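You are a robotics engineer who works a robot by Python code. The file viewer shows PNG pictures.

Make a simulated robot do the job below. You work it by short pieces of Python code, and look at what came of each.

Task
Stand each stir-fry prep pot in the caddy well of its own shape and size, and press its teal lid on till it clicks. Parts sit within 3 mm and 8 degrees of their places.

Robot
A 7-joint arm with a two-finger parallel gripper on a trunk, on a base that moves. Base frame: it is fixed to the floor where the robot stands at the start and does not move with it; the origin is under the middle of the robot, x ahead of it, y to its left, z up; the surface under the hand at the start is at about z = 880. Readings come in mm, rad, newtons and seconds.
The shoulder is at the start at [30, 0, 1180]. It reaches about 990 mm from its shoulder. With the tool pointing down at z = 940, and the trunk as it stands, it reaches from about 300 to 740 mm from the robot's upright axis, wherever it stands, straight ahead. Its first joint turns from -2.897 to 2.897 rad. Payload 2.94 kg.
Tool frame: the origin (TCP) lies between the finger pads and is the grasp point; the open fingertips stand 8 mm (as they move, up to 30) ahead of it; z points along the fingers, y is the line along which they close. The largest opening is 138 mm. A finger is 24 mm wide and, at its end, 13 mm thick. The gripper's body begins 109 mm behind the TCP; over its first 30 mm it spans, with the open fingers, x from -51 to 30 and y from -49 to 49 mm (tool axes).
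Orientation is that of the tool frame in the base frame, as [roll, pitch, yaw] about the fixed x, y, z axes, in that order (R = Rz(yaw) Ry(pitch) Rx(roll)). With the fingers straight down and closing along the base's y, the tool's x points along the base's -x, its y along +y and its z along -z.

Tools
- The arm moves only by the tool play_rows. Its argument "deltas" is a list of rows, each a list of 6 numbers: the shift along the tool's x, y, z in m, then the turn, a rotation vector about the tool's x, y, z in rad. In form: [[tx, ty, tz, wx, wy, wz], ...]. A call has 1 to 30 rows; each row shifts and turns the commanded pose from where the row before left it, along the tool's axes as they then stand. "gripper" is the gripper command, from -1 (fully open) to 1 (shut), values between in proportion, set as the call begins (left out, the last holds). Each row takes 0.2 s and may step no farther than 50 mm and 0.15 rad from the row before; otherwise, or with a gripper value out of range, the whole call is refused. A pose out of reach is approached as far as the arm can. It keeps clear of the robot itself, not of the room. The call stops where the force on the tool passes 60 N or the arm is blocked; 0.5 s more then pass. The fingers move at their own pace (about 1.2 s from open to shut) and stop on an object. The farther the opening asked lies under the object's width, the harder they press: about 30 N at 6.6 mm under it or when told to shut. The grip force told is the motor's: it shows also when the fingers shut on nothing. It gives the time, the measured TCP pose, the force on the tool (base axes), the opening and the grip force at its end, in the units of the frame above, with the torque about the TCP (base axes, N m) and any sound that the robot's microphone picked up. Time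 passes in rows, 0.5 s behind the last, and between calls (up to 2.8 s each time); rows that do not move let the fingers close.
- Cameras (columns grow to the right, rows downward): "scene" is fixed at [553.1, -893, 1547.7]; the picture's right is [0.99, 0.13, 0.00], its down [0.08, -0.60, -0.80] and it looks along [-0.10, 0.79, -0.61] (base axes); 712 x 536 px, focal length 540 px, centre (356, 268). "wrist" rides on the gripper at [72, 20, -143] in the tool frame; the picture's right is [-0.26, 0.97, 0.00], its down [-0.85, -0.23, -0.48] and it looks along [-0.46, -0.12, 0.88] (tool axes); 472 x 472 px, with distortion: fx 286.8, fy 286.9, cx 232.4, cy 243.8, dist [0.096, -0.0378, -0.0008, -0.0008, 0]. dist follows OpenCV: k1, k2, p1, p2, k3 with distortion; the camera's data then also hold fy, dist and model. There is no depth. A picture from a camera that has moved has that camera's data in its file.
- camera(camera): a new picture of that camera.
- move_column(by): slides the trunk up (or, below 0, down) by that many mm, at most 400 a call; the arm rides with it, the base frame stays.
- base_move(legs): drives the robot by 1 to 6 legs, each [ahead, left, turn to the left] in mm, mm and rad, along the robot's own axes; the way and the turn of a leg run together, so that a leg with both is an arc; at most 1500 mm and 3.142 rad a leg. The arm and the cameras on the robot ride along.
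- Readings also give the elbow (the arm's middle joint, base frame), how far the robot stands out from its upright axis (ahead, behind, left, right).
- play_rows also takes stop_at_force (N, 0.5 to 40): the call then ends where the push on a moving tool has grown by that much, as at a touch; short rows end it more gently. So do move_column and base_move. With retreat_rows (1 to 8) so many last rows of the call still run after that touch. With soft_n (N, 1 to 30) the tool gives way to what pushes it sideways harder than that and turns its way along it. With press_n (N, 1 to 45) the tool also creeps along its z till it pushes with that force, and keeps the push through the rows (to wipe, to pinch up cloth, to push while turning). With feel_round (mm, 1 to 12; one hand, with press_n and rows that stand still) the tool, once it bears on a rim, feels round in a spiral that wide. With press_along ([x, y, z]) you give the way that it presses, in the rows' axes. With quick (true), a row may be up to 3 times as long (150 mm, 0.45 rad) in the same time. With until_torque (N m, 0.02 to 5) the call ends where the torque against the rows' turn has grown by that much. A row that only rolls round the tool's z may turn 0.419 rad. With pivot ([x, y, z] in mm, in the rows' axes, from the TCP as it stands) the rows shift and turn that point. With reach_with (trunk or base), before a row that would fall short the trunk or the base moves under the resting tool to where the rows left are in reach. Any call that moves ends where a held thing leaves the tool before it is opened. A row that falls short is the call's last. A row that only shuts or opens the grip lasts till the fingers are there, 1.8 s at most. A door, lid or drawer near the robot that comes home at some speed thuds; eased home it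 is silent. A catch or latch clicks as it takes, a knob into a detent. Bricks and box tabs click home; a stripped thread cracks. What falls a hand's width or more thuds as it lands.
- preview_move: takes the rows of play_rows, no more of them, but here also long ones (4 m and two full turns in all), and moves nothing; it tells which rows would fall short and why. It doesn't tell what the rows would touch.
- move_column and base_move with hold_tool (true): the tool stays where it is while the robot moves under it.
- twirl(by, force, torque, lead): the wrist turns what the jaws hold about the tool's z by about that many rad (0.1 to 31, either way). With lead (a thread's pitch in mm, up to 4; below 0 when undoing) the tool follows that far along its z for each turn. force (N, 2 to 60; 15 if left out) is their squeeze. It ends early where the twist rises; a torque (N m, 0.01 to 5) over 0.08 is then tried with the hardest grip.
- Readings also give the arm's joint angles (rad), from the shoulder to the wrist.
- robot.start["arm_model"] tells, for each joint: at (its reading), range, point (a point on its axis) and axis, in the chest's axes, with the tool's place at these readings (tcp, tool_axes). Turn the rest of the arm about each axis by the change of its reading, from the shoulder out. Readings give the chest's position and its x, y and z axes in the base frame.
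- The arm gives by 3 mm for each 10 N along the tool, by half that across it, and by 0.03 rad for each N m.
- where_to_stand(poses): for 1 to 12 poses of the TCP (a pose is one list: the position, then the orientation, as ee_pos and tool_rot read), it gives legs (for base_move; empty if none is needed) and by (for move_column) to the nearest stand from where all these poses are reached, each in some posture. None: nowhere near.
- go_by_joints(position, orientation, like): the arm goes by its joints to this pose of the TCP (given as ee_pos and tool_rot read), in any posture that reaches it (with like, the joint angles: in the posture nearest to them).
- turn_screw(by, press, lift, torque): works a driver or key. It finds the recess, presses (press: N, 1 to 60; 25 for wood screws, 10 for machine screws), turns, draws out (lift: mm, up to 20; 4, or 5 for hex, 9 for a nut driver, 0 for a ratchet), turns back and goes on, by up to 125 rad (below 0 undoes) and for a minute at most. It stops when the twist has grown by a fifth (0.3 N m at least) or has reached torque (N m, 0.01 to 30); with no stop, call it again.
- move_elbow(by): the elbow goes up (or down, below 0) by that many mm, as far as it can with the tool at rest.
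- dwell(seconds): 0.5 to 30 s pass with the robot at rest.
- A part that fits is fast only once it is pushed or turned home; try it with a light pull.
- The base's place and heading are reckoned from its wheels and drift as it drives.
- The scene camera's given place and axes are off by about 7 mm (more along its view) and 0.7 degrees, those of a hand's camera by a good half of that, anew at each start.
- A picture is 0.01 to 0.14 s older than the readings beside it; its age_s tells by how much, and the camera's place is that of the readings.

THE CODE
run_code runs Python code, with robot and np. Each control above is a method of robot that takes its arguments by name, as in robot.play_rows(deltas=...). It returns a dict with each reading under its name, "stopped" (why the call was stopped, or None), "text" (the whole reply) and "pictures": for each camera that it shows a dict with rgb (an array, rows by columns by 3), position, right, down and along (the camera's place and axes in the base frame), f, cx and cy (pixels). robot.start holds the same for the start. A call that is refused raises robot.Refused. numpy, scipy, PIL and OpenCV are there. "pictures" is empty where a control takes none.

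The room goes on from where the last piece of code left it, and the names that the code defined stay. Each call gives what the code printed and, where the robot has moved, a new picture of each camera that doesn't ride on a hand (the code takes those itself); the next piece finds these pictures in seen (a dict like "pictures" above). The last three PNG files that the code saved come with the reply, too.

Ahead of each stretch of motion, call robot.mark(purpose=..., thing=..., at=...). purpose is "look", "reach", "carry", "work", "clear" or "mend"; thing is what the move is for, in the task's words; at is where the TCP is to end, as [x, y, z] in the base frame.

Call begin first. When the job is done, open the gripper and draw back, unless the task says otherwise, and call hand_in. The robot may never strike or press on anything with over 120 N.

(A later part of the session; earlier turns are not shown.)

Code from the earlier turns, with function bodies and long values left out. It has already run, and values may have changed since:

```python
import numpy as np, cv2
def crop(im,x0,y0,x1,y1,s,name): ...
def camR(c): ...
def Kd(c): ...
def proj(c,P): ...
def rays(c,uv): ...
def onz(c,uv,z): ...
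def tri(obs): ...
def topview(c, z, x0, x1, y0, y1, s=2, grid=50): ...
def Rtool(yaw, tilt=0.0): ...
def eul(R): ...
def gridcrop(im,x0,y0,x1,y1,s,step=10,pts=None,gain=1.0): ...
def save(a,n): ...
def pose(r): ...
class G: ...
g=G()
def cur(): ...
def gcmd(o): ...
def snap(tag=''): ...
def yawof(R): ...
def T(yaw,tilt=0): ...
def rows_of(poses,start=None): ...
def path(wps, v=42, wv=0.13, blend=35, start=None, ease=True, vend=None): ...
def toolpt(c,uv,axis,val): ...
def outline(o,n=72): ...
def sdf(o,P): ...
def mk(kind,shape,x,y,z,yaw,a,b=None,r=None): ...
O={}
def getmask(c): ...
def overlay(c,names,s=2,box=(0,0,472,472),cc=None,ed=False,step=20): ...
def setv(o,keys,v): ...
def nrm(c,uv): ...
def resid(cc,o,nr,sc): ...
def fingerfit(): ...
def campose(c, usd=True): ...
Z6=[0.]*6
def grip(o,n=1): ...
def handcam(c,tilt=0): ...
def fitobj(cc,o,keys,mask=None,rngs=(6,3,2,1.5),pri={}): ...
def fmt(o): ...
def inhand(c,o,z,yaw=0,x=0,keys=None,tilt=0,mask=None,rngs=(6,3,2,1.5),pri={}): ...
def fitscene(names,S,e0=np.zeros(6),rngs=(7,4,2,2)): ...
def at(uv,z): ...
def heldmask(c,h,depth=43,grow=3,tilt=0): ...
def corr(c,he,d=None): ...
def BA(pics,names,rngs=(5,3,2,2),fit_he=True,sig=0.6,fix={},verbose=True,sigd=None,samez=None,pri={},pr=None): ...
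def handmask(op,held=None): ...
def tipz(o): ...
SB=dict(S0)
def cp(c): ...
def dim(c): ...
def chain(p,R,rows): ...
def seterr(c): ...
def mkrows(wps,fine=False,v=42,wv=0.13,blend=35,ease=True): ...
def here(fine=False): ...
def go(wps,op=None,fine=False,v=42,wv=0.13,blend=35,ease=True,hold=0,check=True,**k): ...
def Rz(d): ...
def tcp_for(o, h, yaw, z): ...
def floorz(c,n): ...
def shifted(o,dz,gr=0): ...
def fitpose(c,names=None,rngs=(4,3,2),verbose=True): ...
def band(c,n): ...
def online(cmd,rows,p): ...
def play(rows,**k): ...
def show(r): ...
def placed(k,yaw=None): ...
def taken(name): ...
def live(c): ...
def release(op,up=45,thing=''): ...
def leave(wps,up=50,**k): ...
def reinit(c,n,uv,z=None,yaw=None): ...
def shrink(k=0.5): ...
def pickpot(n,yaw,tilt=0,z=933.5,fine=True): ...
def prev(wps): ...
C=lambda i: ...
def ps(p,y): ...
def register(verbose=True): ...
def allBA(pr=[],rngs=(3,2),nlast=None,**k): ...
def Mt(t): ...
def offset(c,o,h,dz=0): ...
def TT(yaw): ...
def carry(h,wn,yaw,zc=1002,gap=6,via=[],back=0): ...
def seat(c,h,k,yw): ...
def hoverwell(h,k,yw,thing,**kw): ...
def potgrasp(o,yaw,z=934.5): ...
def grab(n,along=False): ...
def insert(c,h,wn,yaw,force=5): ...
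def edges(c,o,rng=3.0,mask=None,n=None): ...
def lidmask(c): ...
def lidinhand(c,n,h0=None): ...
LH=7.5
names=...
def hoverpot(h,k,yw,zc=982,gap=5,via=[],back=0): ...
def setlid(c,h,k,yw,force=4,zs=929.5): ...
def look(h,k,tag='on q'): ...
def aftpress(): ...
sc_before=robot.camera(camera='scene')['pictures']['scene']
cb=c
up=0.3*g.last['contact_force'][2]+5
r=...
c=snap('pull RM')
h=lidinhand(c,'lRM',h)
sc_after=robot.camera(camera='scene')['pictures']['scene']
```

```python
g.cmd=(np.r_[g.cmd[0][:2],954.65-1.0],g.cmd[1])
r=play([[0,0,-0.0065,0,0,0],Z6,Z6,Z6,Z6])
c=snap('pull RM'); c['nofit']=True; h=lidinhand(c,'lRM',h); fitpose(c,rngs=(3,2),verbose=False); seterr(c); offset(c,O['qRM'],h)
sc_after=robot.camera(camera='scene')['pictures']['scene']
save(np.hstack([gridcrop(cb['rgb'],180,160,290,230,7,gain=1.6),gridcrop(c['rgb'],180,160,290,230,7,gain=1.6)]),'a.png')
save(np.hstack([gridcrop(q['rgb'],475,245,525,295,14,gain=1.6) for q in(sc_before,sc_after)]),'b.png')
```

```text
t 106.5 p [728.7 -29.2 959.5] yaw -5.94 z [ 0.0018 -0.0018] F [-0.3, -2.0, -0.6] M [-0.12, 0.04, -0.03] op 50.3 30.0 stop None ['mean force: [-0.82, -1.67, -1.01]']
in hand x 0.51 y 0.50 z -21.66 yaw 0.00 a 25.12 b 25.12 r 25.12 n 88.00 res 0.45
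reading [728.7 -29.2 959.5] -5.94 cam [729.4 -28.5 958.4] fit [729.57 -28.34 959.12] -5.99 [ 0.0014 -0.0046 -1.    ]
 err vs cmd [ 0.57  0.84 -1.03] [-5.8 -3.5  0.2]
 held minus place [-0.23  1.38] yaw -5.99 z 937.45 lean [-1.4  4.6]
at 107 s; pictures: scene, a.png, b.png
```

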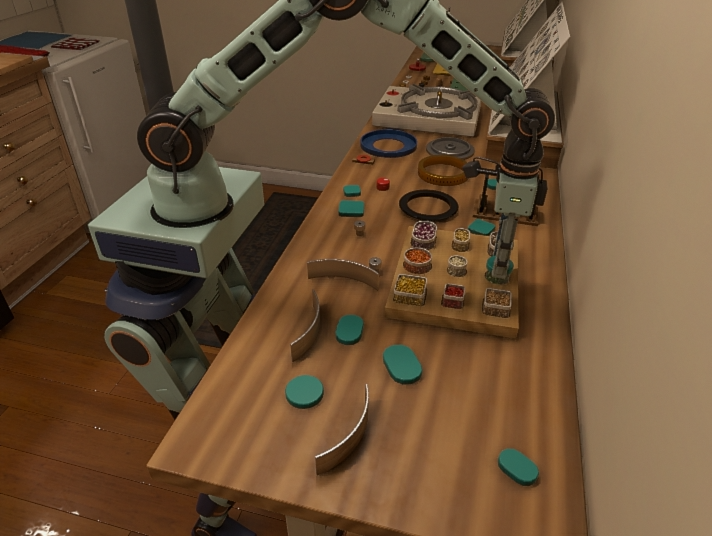

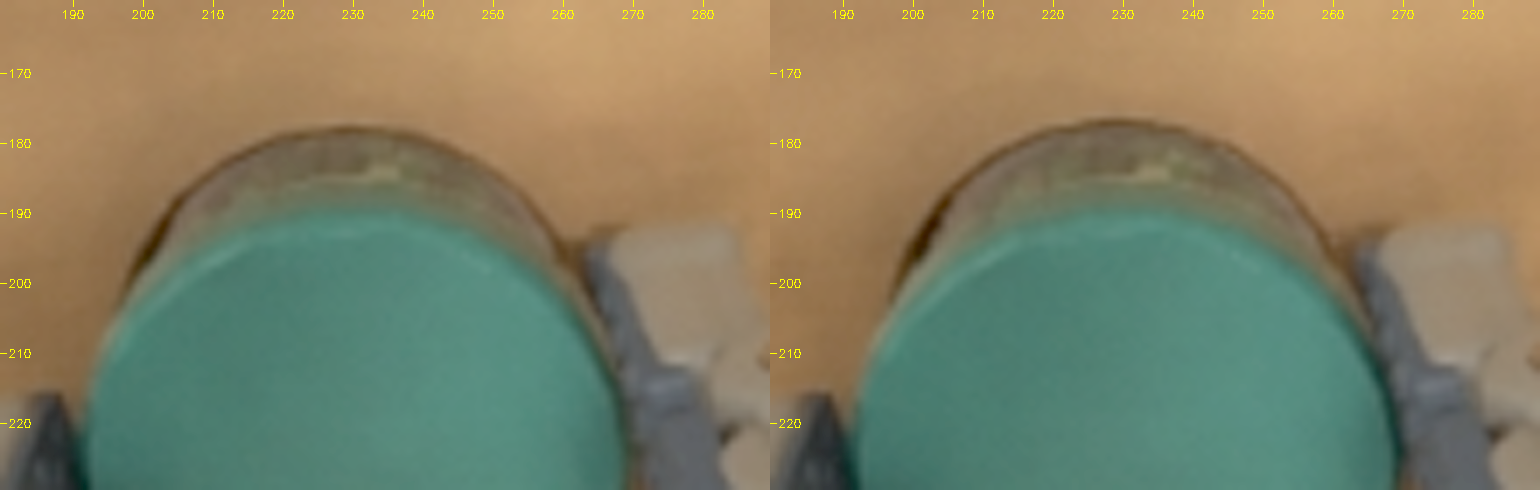

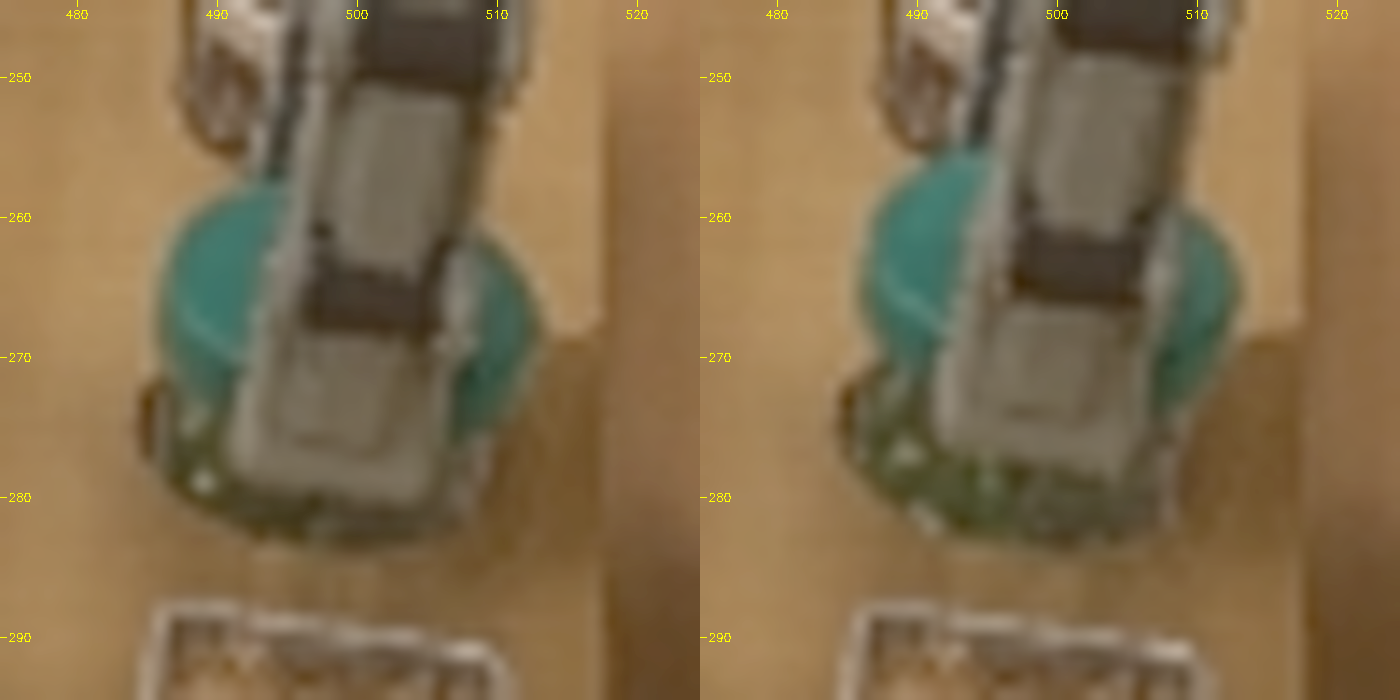

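```python
C=lambda i:corr(g.pics[i],g.he,g.pics[i]['d'])
print('strip1',np.round(onz(C(0),[(252.5,260),(275,266.5),(300,266),(325,257),(344.5,244)],920.5)))
print('strip3',np.round(onz(C(0),[(155,323.5),(180,334),(200,336.5),(220,334),(234.5,329)],920.5)))
def lidded(k,c,h):
    n=len(g.pics); p,R=campose(c); o=dict(O['l'+k]); q=p+Rz(yawof(R))@np.array([h['x'],h['y'],0])
    o.update(x=q[0],y=q[1],z=933.2,yaw=O['q'+k]['yaw']); O['k'+k]=o
    g.vis['k'+k]=lambda c,n=n:c['i']>=n; g.fix['k'+k]=['a','b','r']
    old=g.vis['q'+k]; m=min(q_['i'] for q_ in g.pics if q_['tag']=='hover q'+k); g.vis['q'+k]=lambda c,old=old,m=m:old(c) and c['i']<m
def setback(c,h,k,nxt_op):
    p,R=campose(c); dz=p[2]+h['z']-933.0+0.8; d=np.array(offset(c,O['q'+k],h))*-0.5
    sh=g.cmd[1].T@np.r_[d,-dz]/1000
    robot.mark(purpose='work',thing='%s prep pot with its teal lid'%names[k],at=(p-[0,0,dz]).tolist())
    r=play([[*map(float,sh),0,0,0]]); lidded(k,c,h)
    release(nxt_op,thing='teal lid of the %s pot'%names[k])
def tolid(k,yw,up=35,zc=985,zh=930,op=None,via=[],**kw):
    o=O['l'+k]; robot.mark(purpose='reach',thing='teal lid of the %s pot'%names[k],at=[o['x'],o['y'],910])
    r=leave(via+[((o['x'],o['y'],zc),TT(yw)),((o['x'],o['y'],zh),TT(yw))],up=up,op=op,**kw); c=snap('hover l'+k)
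    allBA(['l'+k],rngs=(4,2)); seterr(c); save(overlay(c,live(c)),'b.png'); return c
setback(c,h,'RM',73)
g.emean=(np.array([1.0,0.2,-0.7]),np.array([-1,-1.5,0.])*1e-3)
c=tolid('RL',-6)
```

```text
strip1 [[ 377. -276.  920.]
 [ 398. -245.  920.]
 [ 408. -206.  920.]
 [ 402. -166.  920.]
 [ 387. -135.  920.]]
strip3 [[ 458. -475.  920.]
 [ 495. -441.  920.]
 [ 511. -408.  920.]
 [ 515. -371.  920.]
 [ 510. -342.  920.]]
 held minus place [-0.23  1.38] yaw -5.99 z 937.45 lean [-1.4  4.6]
t 107.2 p [729.1 -28.7 956.3] yaw -5.99 z [ 0.0009 -0.0007] F [0.2, -0.1, -0.4] M [0.01, -0.01, 0.02] op 50.3 29.5 stop None []
t 107.7 p [729.4 -29.2 954.5] yaw -5.99 z [ 0.0009 -0.0007] F [1.2, 0.0, 0.6] M [0.0, 0.03, 0.03] op 72.8 0.0 stop None ['mean force: [0.21, 0.04, -0.26]']
t 111.2 p [ 411.7 -341.7  931.6] yaw -5.99 z [0.0012 0.0015] F [0.9, 0.1, 0.1] M [-0.01, 0.02, 0.0] op 72.8 0.1 stop None []
he [ 1.73 -0.32 -3.02] [ 5.7  -3.02  6.81] +- [0.17 0.44 0.75] [0.4  0.38 0.39]
 pic 45 hover lRL [-0.32  0.65 -0.37] [-0.71 -0.39 -0.03] lRL:96/0.23 lOM:55/0.30 lOL:21/0.50
lRL x 412.43(0.24) y -340.24(0.23) z 888.05(0.86) a 29.69(0.05)
register [ 0.01 -0.    0.03] 0.02 mrad
reading [ 411.7 -341.7  931.6] -5.99 cam [ 412.5 -341.5  929.8] fit [ 412.8  -342.05  930.46] -6.03 [ 0.0015  0.002  -1.    ]
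 err vs cmd [ 1.27 -1.56 -0.24] [ 1.  -3.  -0.6]
at 111 s; pictures: scene, b.png
```

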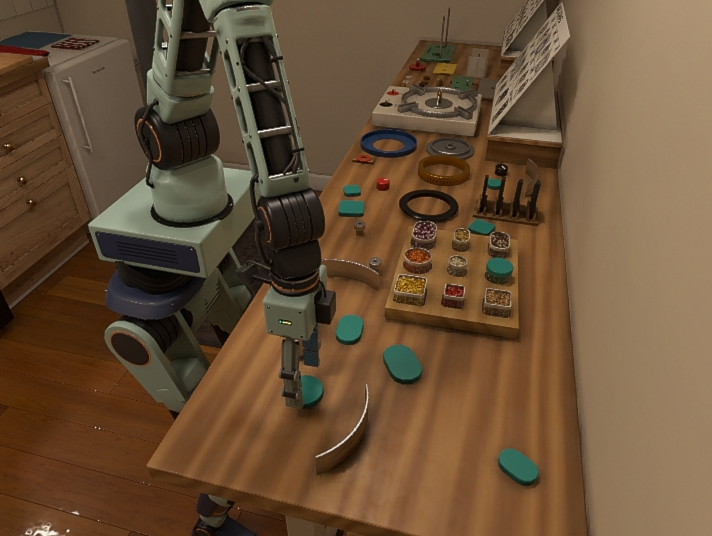

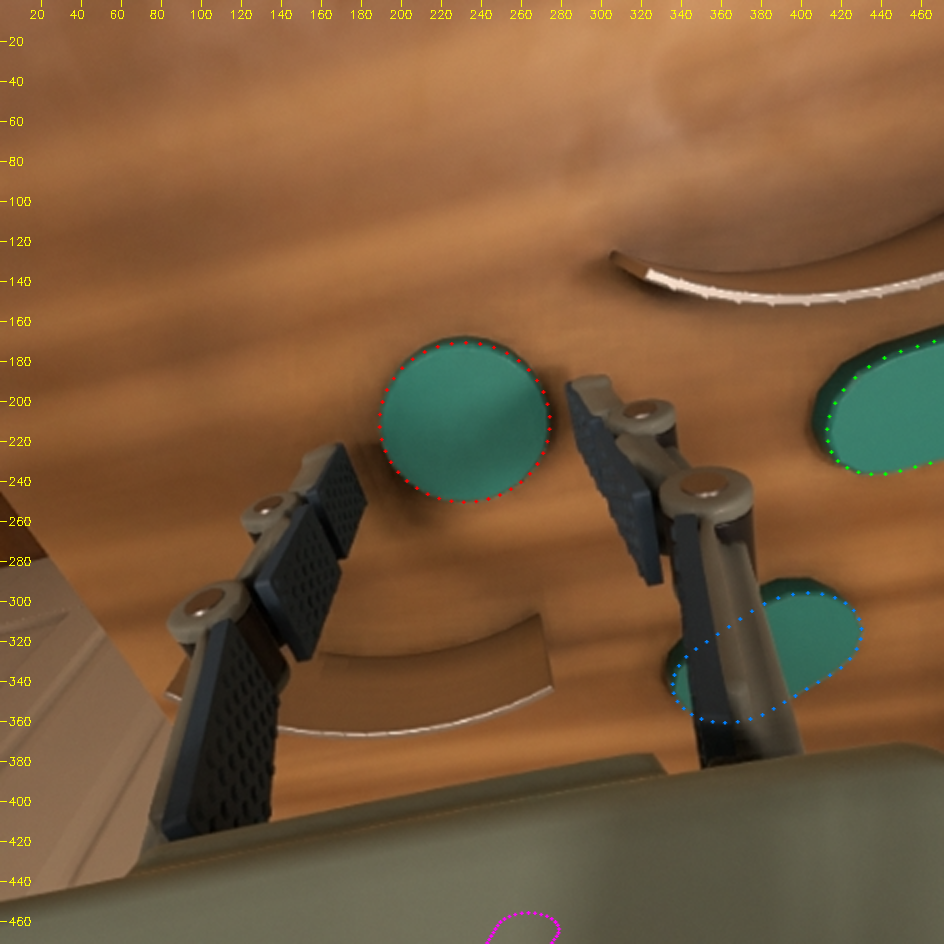

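```python
def picklid(k,yw,dz=0.4):
    o=O['l'+k]; wd=2*o['b']+0.5; z=o['z']-LH+tipz(wd)+dz
    shrink(0.7); r=go([((o['x'],o['y'],z),TT(yw))],fine=True,v=10); taken('l'+k)
    r=grip(0); c=snap('grip l'+k); h=lidinhand(c,'l'+k); fitpose(c,verbose=False); seterr(c); print('lid shoulder z %.2f'%(campose(c)[0][2]+h['z']))
    save(overlay(c,[h],6,(150,160,310,290),cc=handcam(c)),'c.png')
    assert g.last['finger_force']>20 and abs(g.last['opening']-wd)<2 and abs(h['x'])<4 and h['z']>-24.5 and abs(h['yaw'])<3
    return c,h
c,h=picklid('RL',-6)
c,h=hoverpot(h,'RL',-6)
```

```text
t 112.2 p [ 412.2 -340.2  910.9] yaw -5.94 z [ 0.0009 -0.0007] F [0.6, -0.9, -0.2] M [0.03, 0.02, -0.01] op 72.8 0.1 stop None []
t 113.3 p [ 412.2 -340.1  911.1] yaw -5.94 z [ 0.0009 -0.0007] F [-0.3, -0.5, -0.1] M [0.02, 0.02, 0.0] op 59.6 29.1 stop None ['mean force: [-0.1, -0.16, -0.24]']
in hand x 0.12 y 0.31 z -21.85 yaw 0.00 a 29.69 b 29.69 r 29.69 n 98.00 res 0.31
reading [ 412.2 -340.1  911.1] -5.94 cam [ 413.1 -340.5  910.1] fit [ 412.56 -339.53  909.76] -5.93 [ 0.0033 -0.0004 -1.    ]
 err vs cmd [ 1.32 -0.33  0.14] [-0.  -5.8  0.8]
lid shoulder z 887.90
t 116.4 p [571.6 -15.3 967.1] yaw -5.99 z [ 0.0009 -0.0007] F [0.1, -0.6, 0.3] M [0.02, 0.01, 0.03] op 59.6 29.3 stop None []
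in hand x 0.17 y 0.37 z -21.94 yaw 0.00 a 29.69 b 29.69 r 29.69 n 98.00 res 0.41
he [ 1.78 -0.35 -2.98] [ 5.75 -3.12  6.72] +- [0.17 0.44 0.74] [0.39 0.37 0.38]
 pic 47 hover qRL [-0.38 -0.3  -0.42] [-0.11 -0.88  0.15] lOL:10/0.45 lSM:13/0.72 qOL:89/0.27 qRS:41/0.09 qOS:35/0.11 qOM:15/0.20 qSL:63/0.06 qSM:20/0.13 kRM:32/0.20
qRL x 574.03(0.17) y -13.27(0.17) z 930.28(0.85)
register [-0.01  0.01  0.01] 0.00 mrad
reading [571.6 -15.3 967.1] -5.99 cam [574.2 -13.8 966.4] fit [573.62 -14.12 966.63] -6.00 [ 0.0016 -0.0004 -1.    ]
 err vs cmd [ 0.79 -0.34  1.28] [-1.4 -3.1 -0. ]
in hand x 0.17 y 0.40 z -22.02 yaw 0.00 a 29.69 b 29.69 r 29.69 n 98.00 res 0.41
 held minus place [-0.16 -0.48] yaw -6.00 z 944.62 lean [-1.6  0.4]
at 116 s; pictures: scene, c.png, b.png, a.png
```

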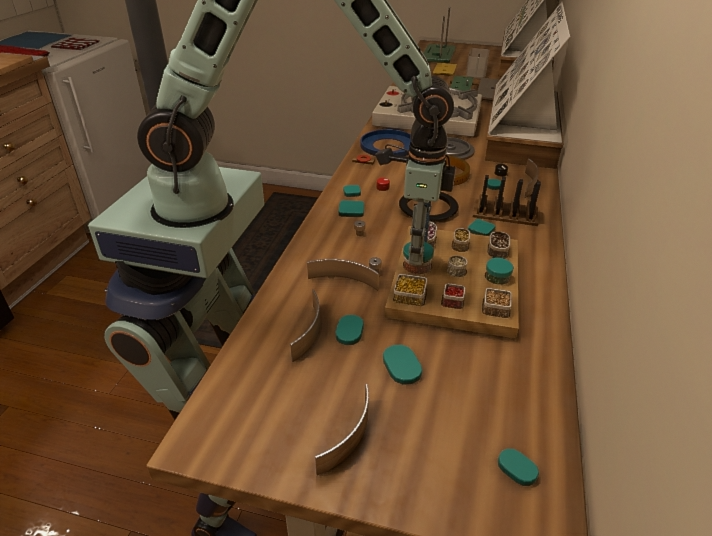

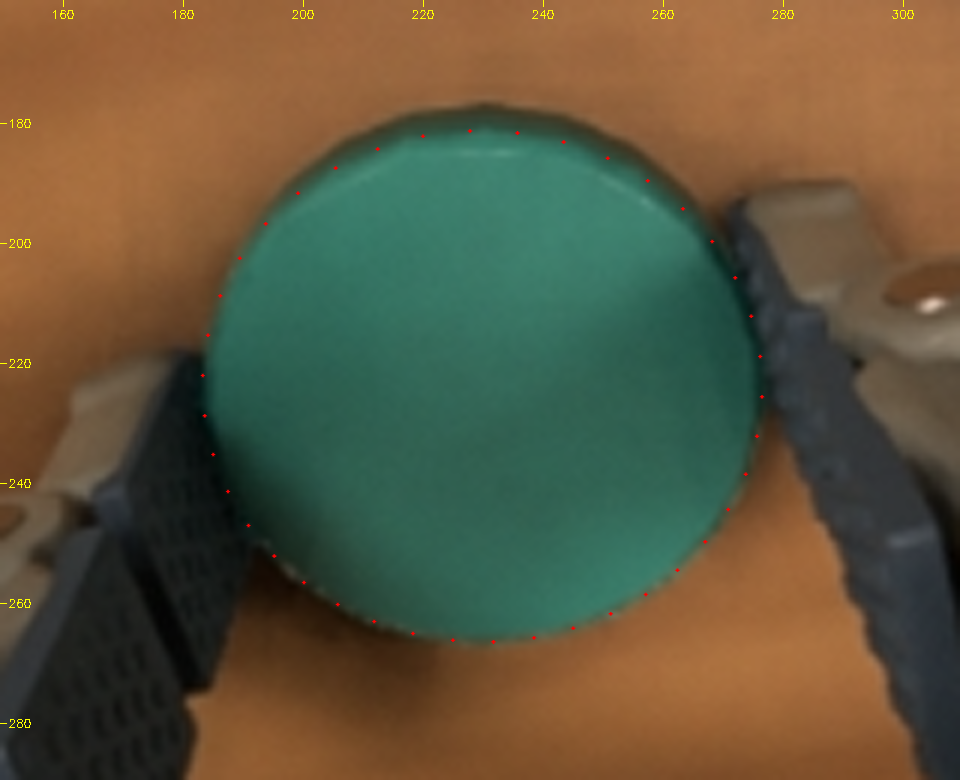

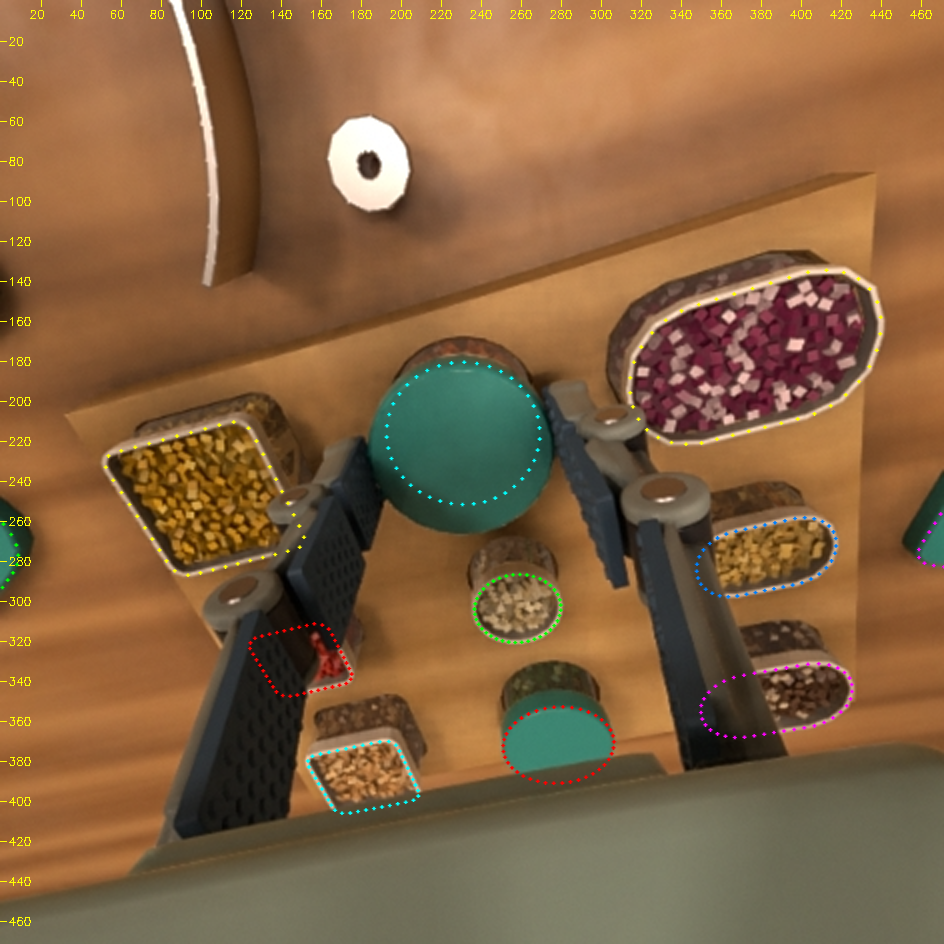

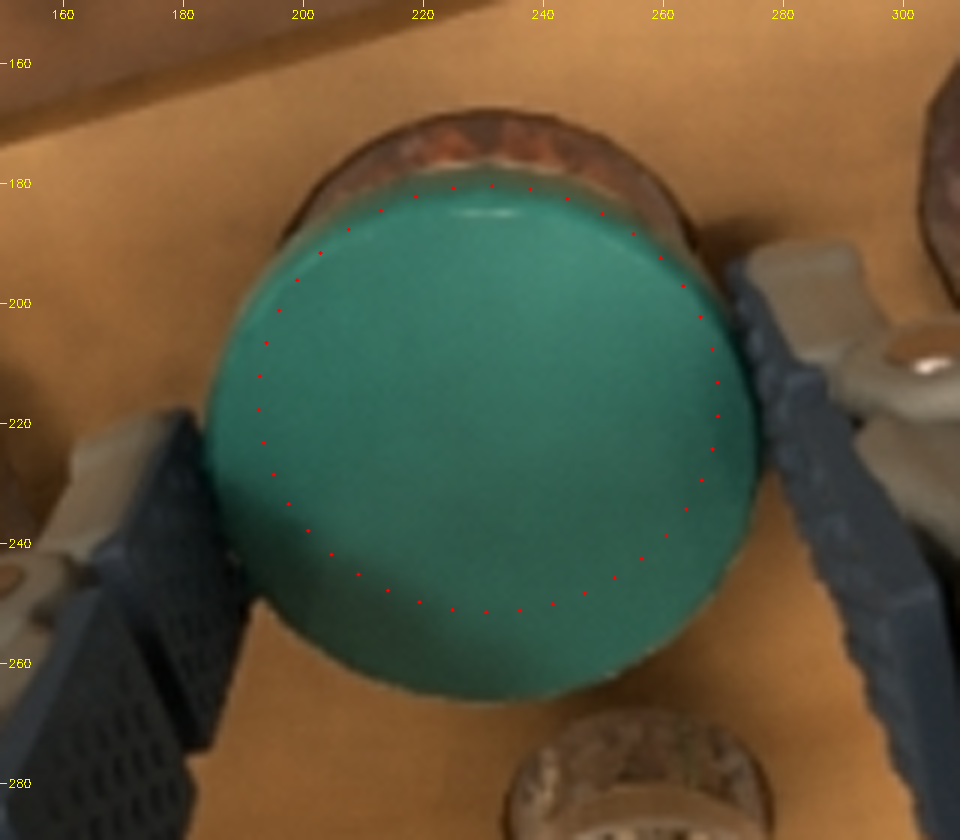

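```python
def pressit(c,h,k,force=22):
    p,R=campose(c); zs=p[2]+h['z']
    assert zs<936.0,'the skirt is not over the rim'
    cb=c; sb=robot.camera(camera='scene')['pictures']['scene']
    r=play([Z6]*5,press_n=force); heard='heard' in r['text']
    p0_,R0_=g.log[-1]['cmd']; rad=np.hypot(*(cur()[0][:2]-np.array(r['chest position'][:2]))); comp=0.33+0.23*(rad/613)**2
    c=snap('pressed q'+k); c['nofit']=True; h=lidinhand(c,'l'+k,h); fitpose(c,rngs=(3,2),verbose=False); p,R=campose(c)
    F=r['contact_force'][2]; g.cmd=(np.r_[p0_[:2],p[2]-comp*F],R0_); offset(c,O['q'+k],h)
    if not heard: print('NO CLICK'); return c,h,False
    cb=c; sb=robot.camera(camera='scene')['pictures']['scene']; up=comp*F+6
    r=play([[0,0,-up*0.6/1000,0,0,0],[0,0,-up*0.4/1000,0,0,0],Z6,Z6,Z6])
    c=snap('pull '+k); c['nofit']=True; h=lidinhand(c,'l'+k,h); fitpose(c,rngs=(3,2),verbose=False); seterr(c); offset(c,O['q'+k],h)
    p,R=campose(c); g.cmd=(np.r_[g.cmd[0][:2],p[2]+0.7],g.cmd[1])
    sa=robot.camera(camera='scene')['pictures']['scene']; u,v=np.round(proj(corr(SB,g.he,SB['d']),[O['q'+k]['x'],O['q'+k]['y'],925])[0]).astype(int)
    save(np.vstack([np.hstack([gridcrop(q['rgb'],180,150,280,210,7,gain=1.6) for q in(cb,c)]),np.hstack([gridcrop(q['rgb'],u-25,v-22,u+25,v+22,14,gain=1.6) for q in(sb,sa)])]),'a.png')
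    return c,h,True
shrink(0.7); c,h=setlid(c,h,'RL',-6)
c,h,ok=pressit(c,h,'RL')
```

```text
t 118.1 p [572.5 -13.2 956. ] yaw -5.94 z [ 0.0009 -0.0007] F [0.0, -0.4, 0.4] M [0.02, 0.0, 0.03] op 59.6 28.8 stop stopped in row 6: the force on the tool changed by as much as was asked; the commanded pose now lies on the row's line, as far along as the tool got []
in hand x 0.16 y 0.37 z -21.94 yaw 0.00 a 29.69 b 29.69 r 29.69 n 98.00 res 0.35
reading [572.5 -13.2 956. ] -5.94 cam [574.3 -12.1 956.2] fit [573.64 -12.65 956.2 ] -5.92 [ 0.0029  0.0009 -1.    ]
 err vs cmd [0.66 0.83 0.2 ] [-0.4 -5.5  1.3]
 held minus place [-0.14  1.01] yaw -5.92 z 934.26 lean [-2.9 -0.9]
t 119.2 p [572.2 -13.5 954.8] yaw -5.99 z [0.0031 0.0013] F [-2.1, -0.2, 21.8] M [0.02, 0.1, -0.01] op 59.9 30.1 stop None ['mean force: [-1.74, -0.68, 16.26]', 'heard: snap']
in hand x 0.25 y 0.34 z -22.12 yaw 0.00 a 29.69 b 29.69 r 29.69 n 97.00 res 0.32
 held minus place [0.08 0.62] yaw -5.92 z 932.78 lean [-5.7 -1.4]
t 120.3 p [572.2 -13.5 960.7] yaw -5.88 z [ 0.0058 -0.0022] F [2.2, -2.1, -1.4] M [-0.11, -0.12, 0.01] op 59.5 29.6 stop None ['mean force: [2.08, -2.04, -1.62]']
in hand x 0.24 y 0.34 z -22.13 yaw 0.00 a 29.69 b 29.69 r 29.69 n 98.00 res 0.33
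reading [572.2 -13.5 960.7] -5.88 cam [573.5 -13.4 960.8] fit [573.36 -12.73 961.37] -5.88 [ 0.0085 -0.0047 -1.    ]
 err vs cmd [0.34 0.77 0.47] [ -6.  -11.1   2.2]
 held minus place [-0.21  0.76] yaw -5.88 z 939.24 lean [-8.5  4.7]
at 120 s; pictures: scene, a.png
```

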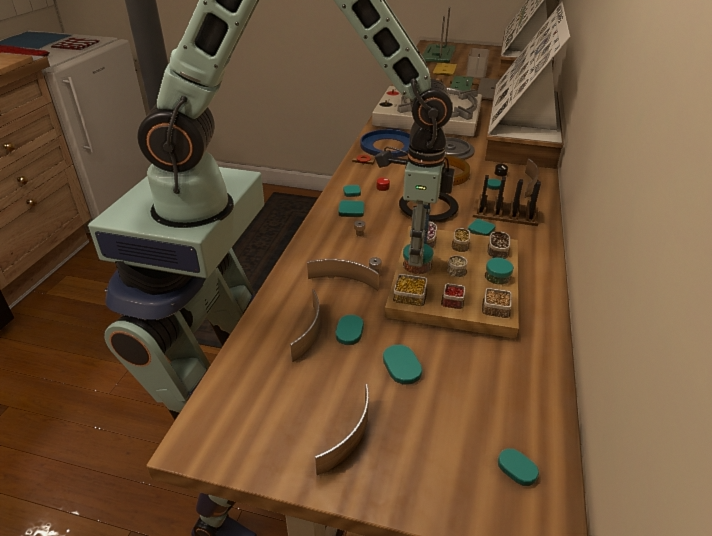

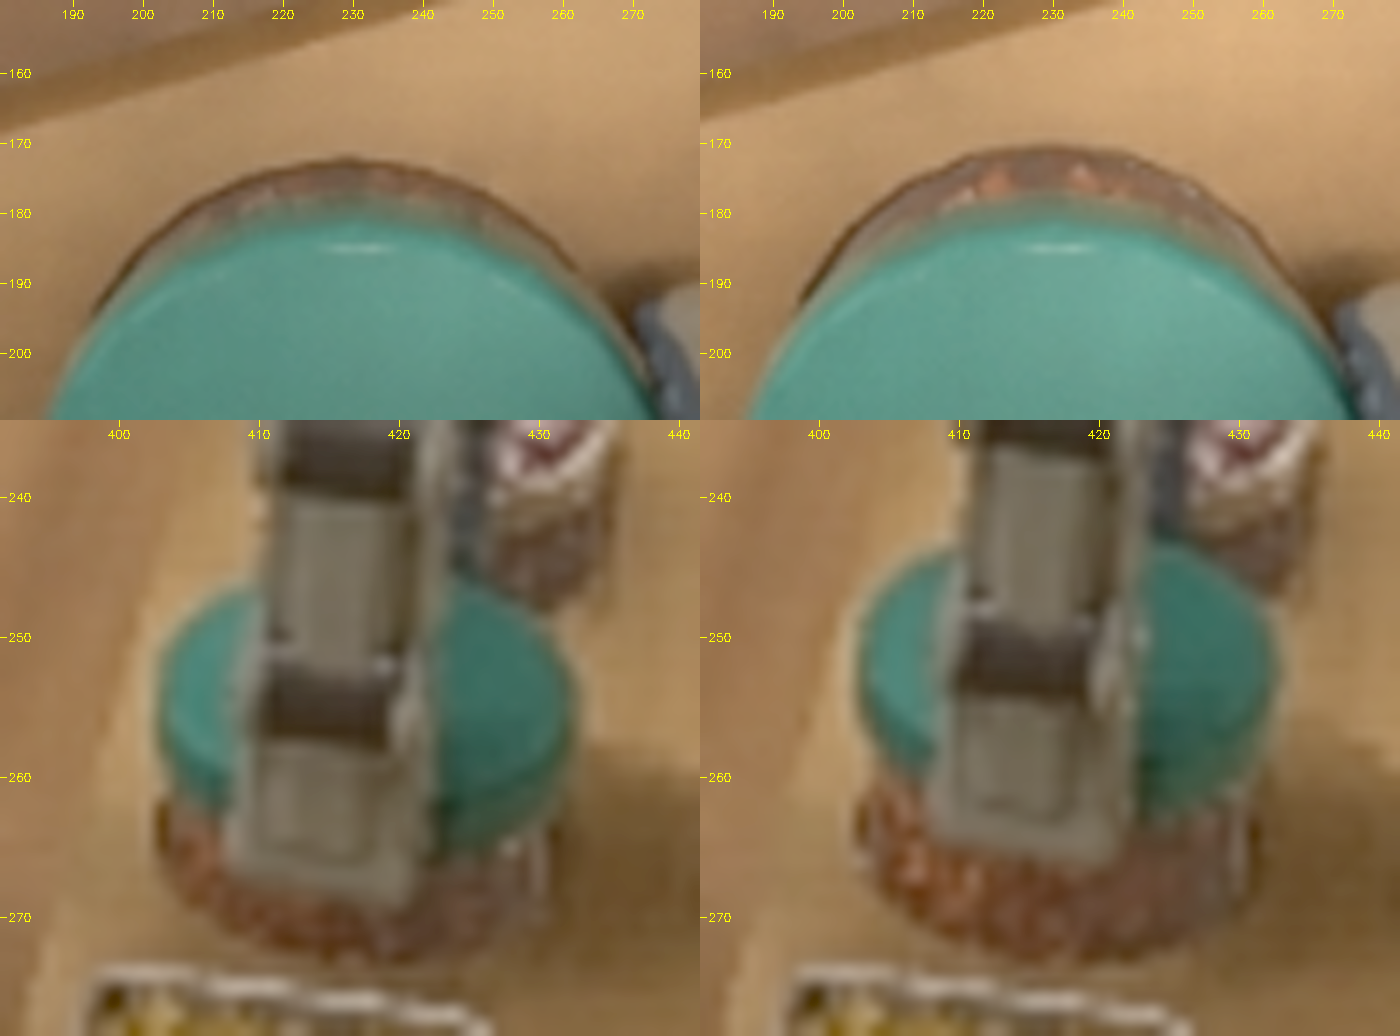

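```python
def setback(c,h,k,nxt_op):
    p,R=campose(c); dz=p[2]+h['z']-933.0+1.2; F=np.array(g.last['mean force'] if 'mean force' in g.last else g.last['contact_force'])
    sh=g.cmd[1].T@np.r_[np.clip(0.25*F[:2],-.7,.7),-dz]/1000
    robot.mark(purpose='work',thing='%s prep pot with its teal lid'%names[k],at=(p-[0,0,dz]).tolist())
    r=play([[*map(float,sh),0,0,0]]); lidded(k,c,h)
    release(nxt_op,thing='teal lid of the %s pot'%names[k])
setback(c,h,'RL',67)
g.emean=(np.array([1.0,0.0,-0.5]),np.array([-1,-3.5,0.5])*1e-3)
o=O['lOS']; yw=o['yaw']
c=tolid('OS',yw,zc=975,v=42)
```

```text
t 121.0 p [573.1 -14.  954.8] yaw -5.88 z [ 0.0039 -0.001 ] F [1.3, -2.1, 2.6] M [-0.06, -0.04, 0.01] op 59.5 29.5 stop None []
t 121.5 p [571.3 -12.6 953.9] yaw -5.82 z [0.0003 0.0026] F [0.5, 0.7, 0.2] M [0.02, 0.02, 0.0] op 66.8 0.0 stop None ['mean force: [0.31, -0.92, 0.93]']
t 124.8 p [ 728.1 -431.7  930. ] yaw -39.68 z [-0.0058  0.0056] F [0.5, 0.6, -0.1] M [0.0, 0.03, -0.02] op 66.8 0.1 stop None []
he [ 1.79 -0.39 -2.92] [ 5.73 -3.17  6.7 ] +- [0.17 0.43 0.74] [0.39 0.37 0.37]
 pic 51 hover lOS [-0.16 -0.12  0.26] [ 0.2  -0.18 -0.06] lOS:79/0.32
lOS x 730.33(0.25) y -430.31(0.25) z 887.98(0.85) yaw -39.72(0.30) a 28.06(0.12) b 18.45(0.06) r 18.20(0.32)
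register [-0.02 -0.    0.  ] 0.01 mrad
reading [ 728.1 -431.7  930. ] -39.68 cam [ 728.3 -431.1  930.4] fit [ 728.15 -431.19  930.1 ] -39.69 [-0.0039  0.0023 -1.    ]
 err vs cmd [-1.16 -0.86 -0.4 ] [ 1.3  0.4 -0.5]
at 125 s; pictures: scene, b.png
```

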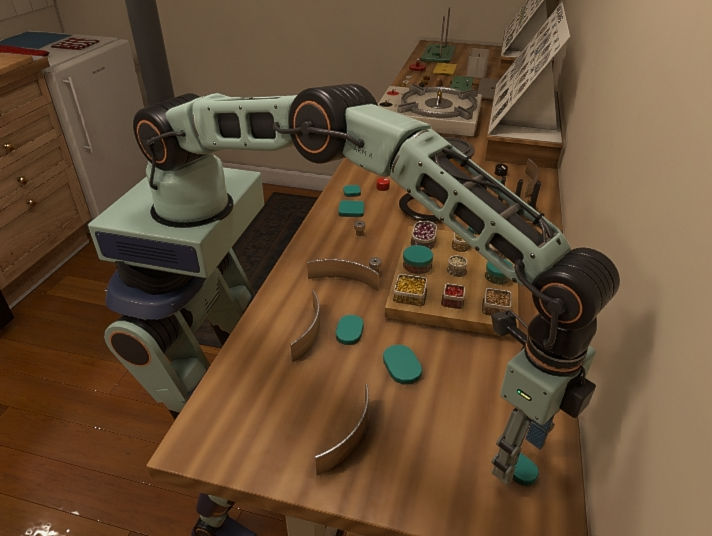

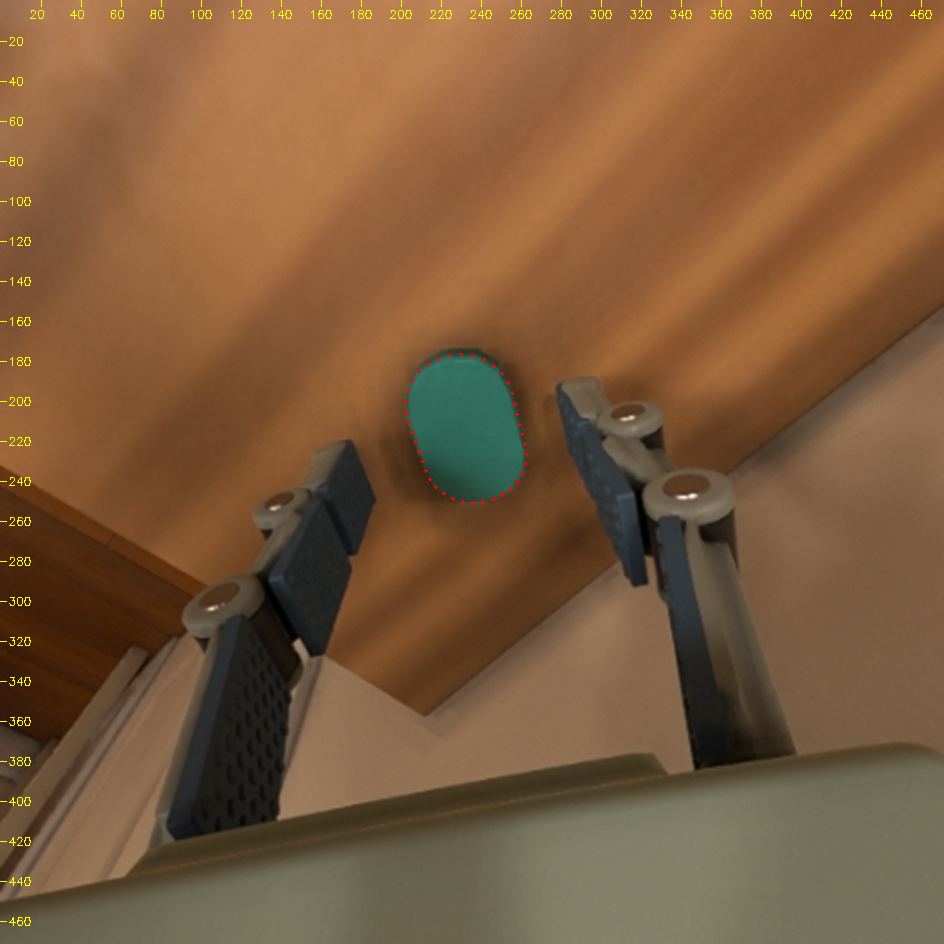

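```python
def picklid(k,yw,dz=0.3,op=None):
    o=O['l'+k]; wd=2*o['b']+0.5; z=o['z']-LH+tipz(wd)+dz
    shrink(0.7); r=go([((o['x'],o['y'],z),TT(yw))],fine=True,v=10,op=op); taken('l'+k)
    r=grip(0); c=snap('grip l'+k); h=lidinhand(c,'l'+k); fitpose(c,verbose=False); seterr(c); print('lid shoulder z %.2f'%(campose(c)[0][2]+h['z']))
    save(overlay(c,[h],6,(150,160,310,290),cc=handcam(c)),'c.png')
    assert g.last['finger_force']>20 and abs(g.last['opening']-wd)<2 and abs(h['x'])<4 and h['z']>-25 and abs(h['yaw'])<3
    return c,h
c,h=picklid('OS',O['lOS']['yaw'],op=50)
yw=O['qOS']['yaw']-180-h['yaw']
c,h=hoverpot(h,'OS',yw,back=8)
```

```text
t 126.0 p [ 730.1 -427.7  912. ] yaw -39.57 z [-0.005   0.0034] F [-0.3, -0.6, 0.0] M [-0.01, 0.02, 0.0] op 49.7 0.0 stop None []
t 126.7 p [ 730.6 -427.4  912. ] yaw -39.68 z [0.0036 0.0043] F [0.1, 1.0, -0.3] M [0.01, 0.0, 0.01] op 37.6 30.3 stop None ['mean force: [-0.14, 0.34, 0.04]']
in hand x 2.18 y 0.32 z -23.58 yaw -0.01 a 28.06 b 18.45 r 18.20 n 81.00 res 0.67
reading [ 730.6 -427.4  912. ] -39.68 cam [ 732.1 -427.5  912.1] fit [ 732.08 -427.54  912.11] -39.54 [ 0.0056  0.0053 -1.    ]
 err vs cmd [1.22 2.16 1.19] [ 5.9 -6.4  2.9]
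lid shoulder z 888.53
t 130.6 p [659.2  77.7 965.8] yaw -95.49 z [-0.0063  0.0036] F [1.0, 0.0, 0.0] M [0.02, -0.01, 0.0] op 37.6 30.2 stop None []
in hand x 2.77 y -0.02 z -24.44 yaw -0.21 a 28.06 b 18.45 r 18.20 n 75.00 res 0.56
he [ 1.84 -0.31 -2.82] [ 5.77 -3.33  6.7 ] +- [0.16 0.43 0.74] [0.38 0.36 0.37]
 pic 53 hover qOS [-0.42  0.47  0.59] [ 0.09 -1.78  0.16] lSM:60/0.16 qOL:56/0.21 qRS:31/0.06 qOM:95/0.21 kRM:36/0.35 kRL:23/0.15
qOS x 661.84(0.17) y 73.46(0.17) z 930.22(0.85) yaw 84.33(0.31)
register [-0.03 -0.01 -0.  ] -0.00 mrad
reading [659.2  77.7 965.8] -95.49 cam [660.2  78.4 966.3] fit [659.29  77.98 966.04] -95.48 [-0.0041  0.0041 -1.    ]
 err vs cmd [-1.32  2.31 -0.84] [3.1 0.6 3.6]
in hand x 2.86 y -0.03 z -24.49 yaw -0.28 a 28.07 b 18.45 r 18.20 n 76.00 res 0.60
 held minus place [-3.01  1.8 ] yaw -0.09 z 941.54 lean [ 4.1 -4.1]
at 131 s; pictures: scene, c.png, b.png, a.png
```

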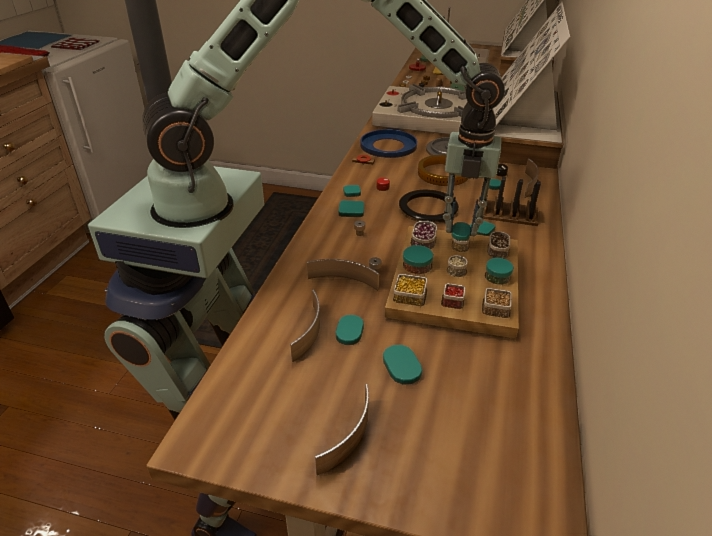

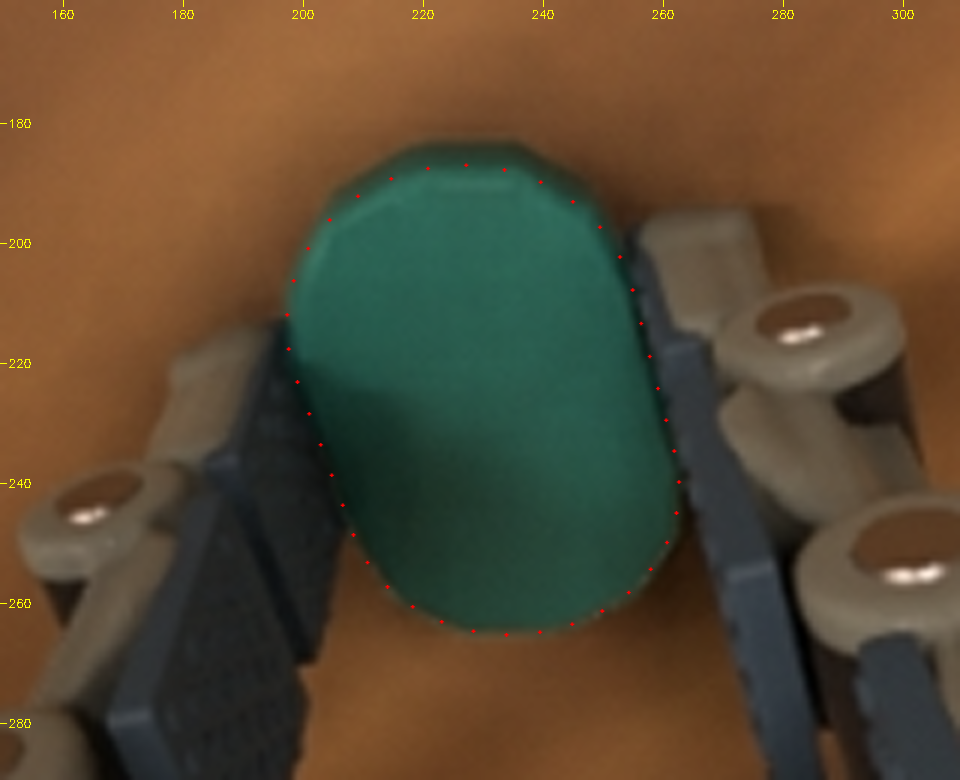

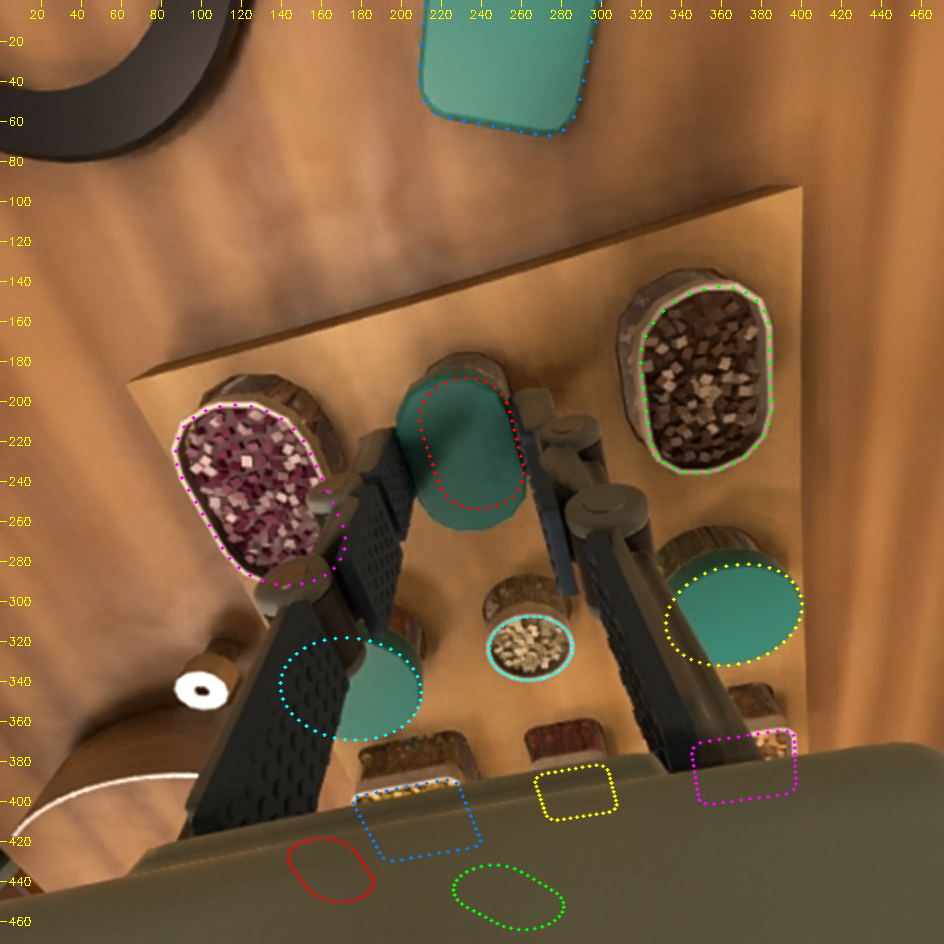

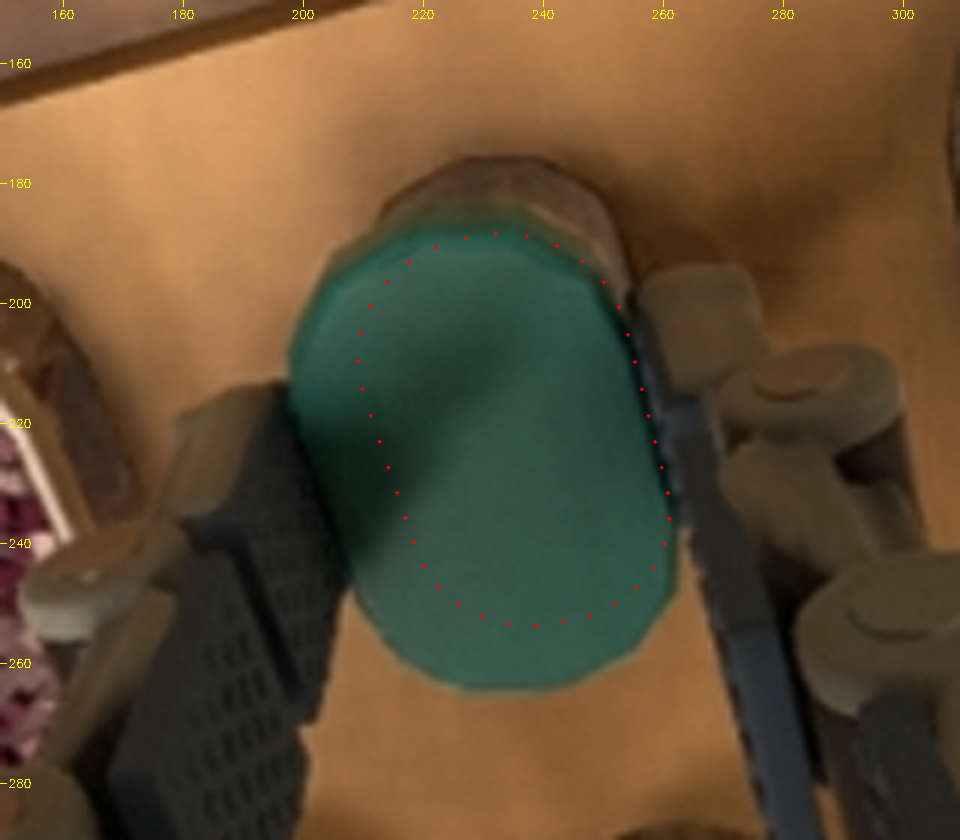

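```python
yw=O['qOS']['yaw']-180-h['yaw']*0.5; h['x']-=0.15; h['y']+=0.1
shrink(0.78); c,h=setlid(c,h,'OS',yw)
c,h,ok=pressit(c,h,'OS')
```

```text
t 132.6 p [663.   74.6 958.5] yaw -95.60 z [0.0068 0.0013] F [0.0, -0.3, 0.7] M [-0.05, -0.03, 0.01] op 37.6 29.7 stop stopped in row 6: the force on the tool changed by as much as was asked; the commanded pose now lies on the row's line, as far along as the tool got []
in hand x 2.90 y 0.00 z -24.59 yaw -0.16 a 28.07 b 18.45 r 18.20 n 74.00 res 0.49
reading [663.   74.6 958.5] -95.60 cam [661.8  76.  957.3] fit [662.71  75.88 957.79] -95.48 [ 0.0053  0.0006 -1.    ]
 err vs cmd [-0.17  1.51 -0.71] [ 2.8 -5.6  3.9]
 held minus place [ 0.69 -0.46] yaw 0.04 z 933.20 lean [-5.3 -0.6]
t 133.7 p [661.5  75.3 957.3] yaw -95.55 z [0.0068 0.0014] F [-2.8, -0.7, 21.4] M [-0.12, 0.15, 0.0] op 37.6 29.3 stop None ['mean force: [-1.84, -0.57, 15.57]', 'heard: snap']
in hand x 2.85 y 0.00 z -24.52 yaw -0.38 a 28.07 b 18.45 r 18.20 n 74.00 res 0.52
 held minus place [ 0.51 -0.62] yaw -0.18 z 931.88 lean [-7.  -1.7]
t 134.8 p [662.4  74.9 962.2] yaw -95.55 z [-0.0005  0.0011] F [-2.5, -0.2, -0.8] M [-0.04, 0.16, -0.02] op 37.6 29.8 stop None ['mean force: [-2.06, -0.51, -0.68]']
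in hand x 2.91 y -0.04 z -24.65 yaw -0.35 a 28.07 b 18.45 r 18.20 n 74.00 res 0.57
reading [662.4  74.9 962.2] -95.55 cam [661.9  75.9 962.3] fit [663.    75.68 962.65] -95.50 [-0.0006 -0.0003 -1.    ]
 err vs cmd [0.12 1.26 0.25] [1.9 0.3 3.4]
 held minus place [ 0.8 -0.7] yaw -0.18 z 938.00 lean [0.6 0.3]
at 135 s; pictures: scene, a.png
```

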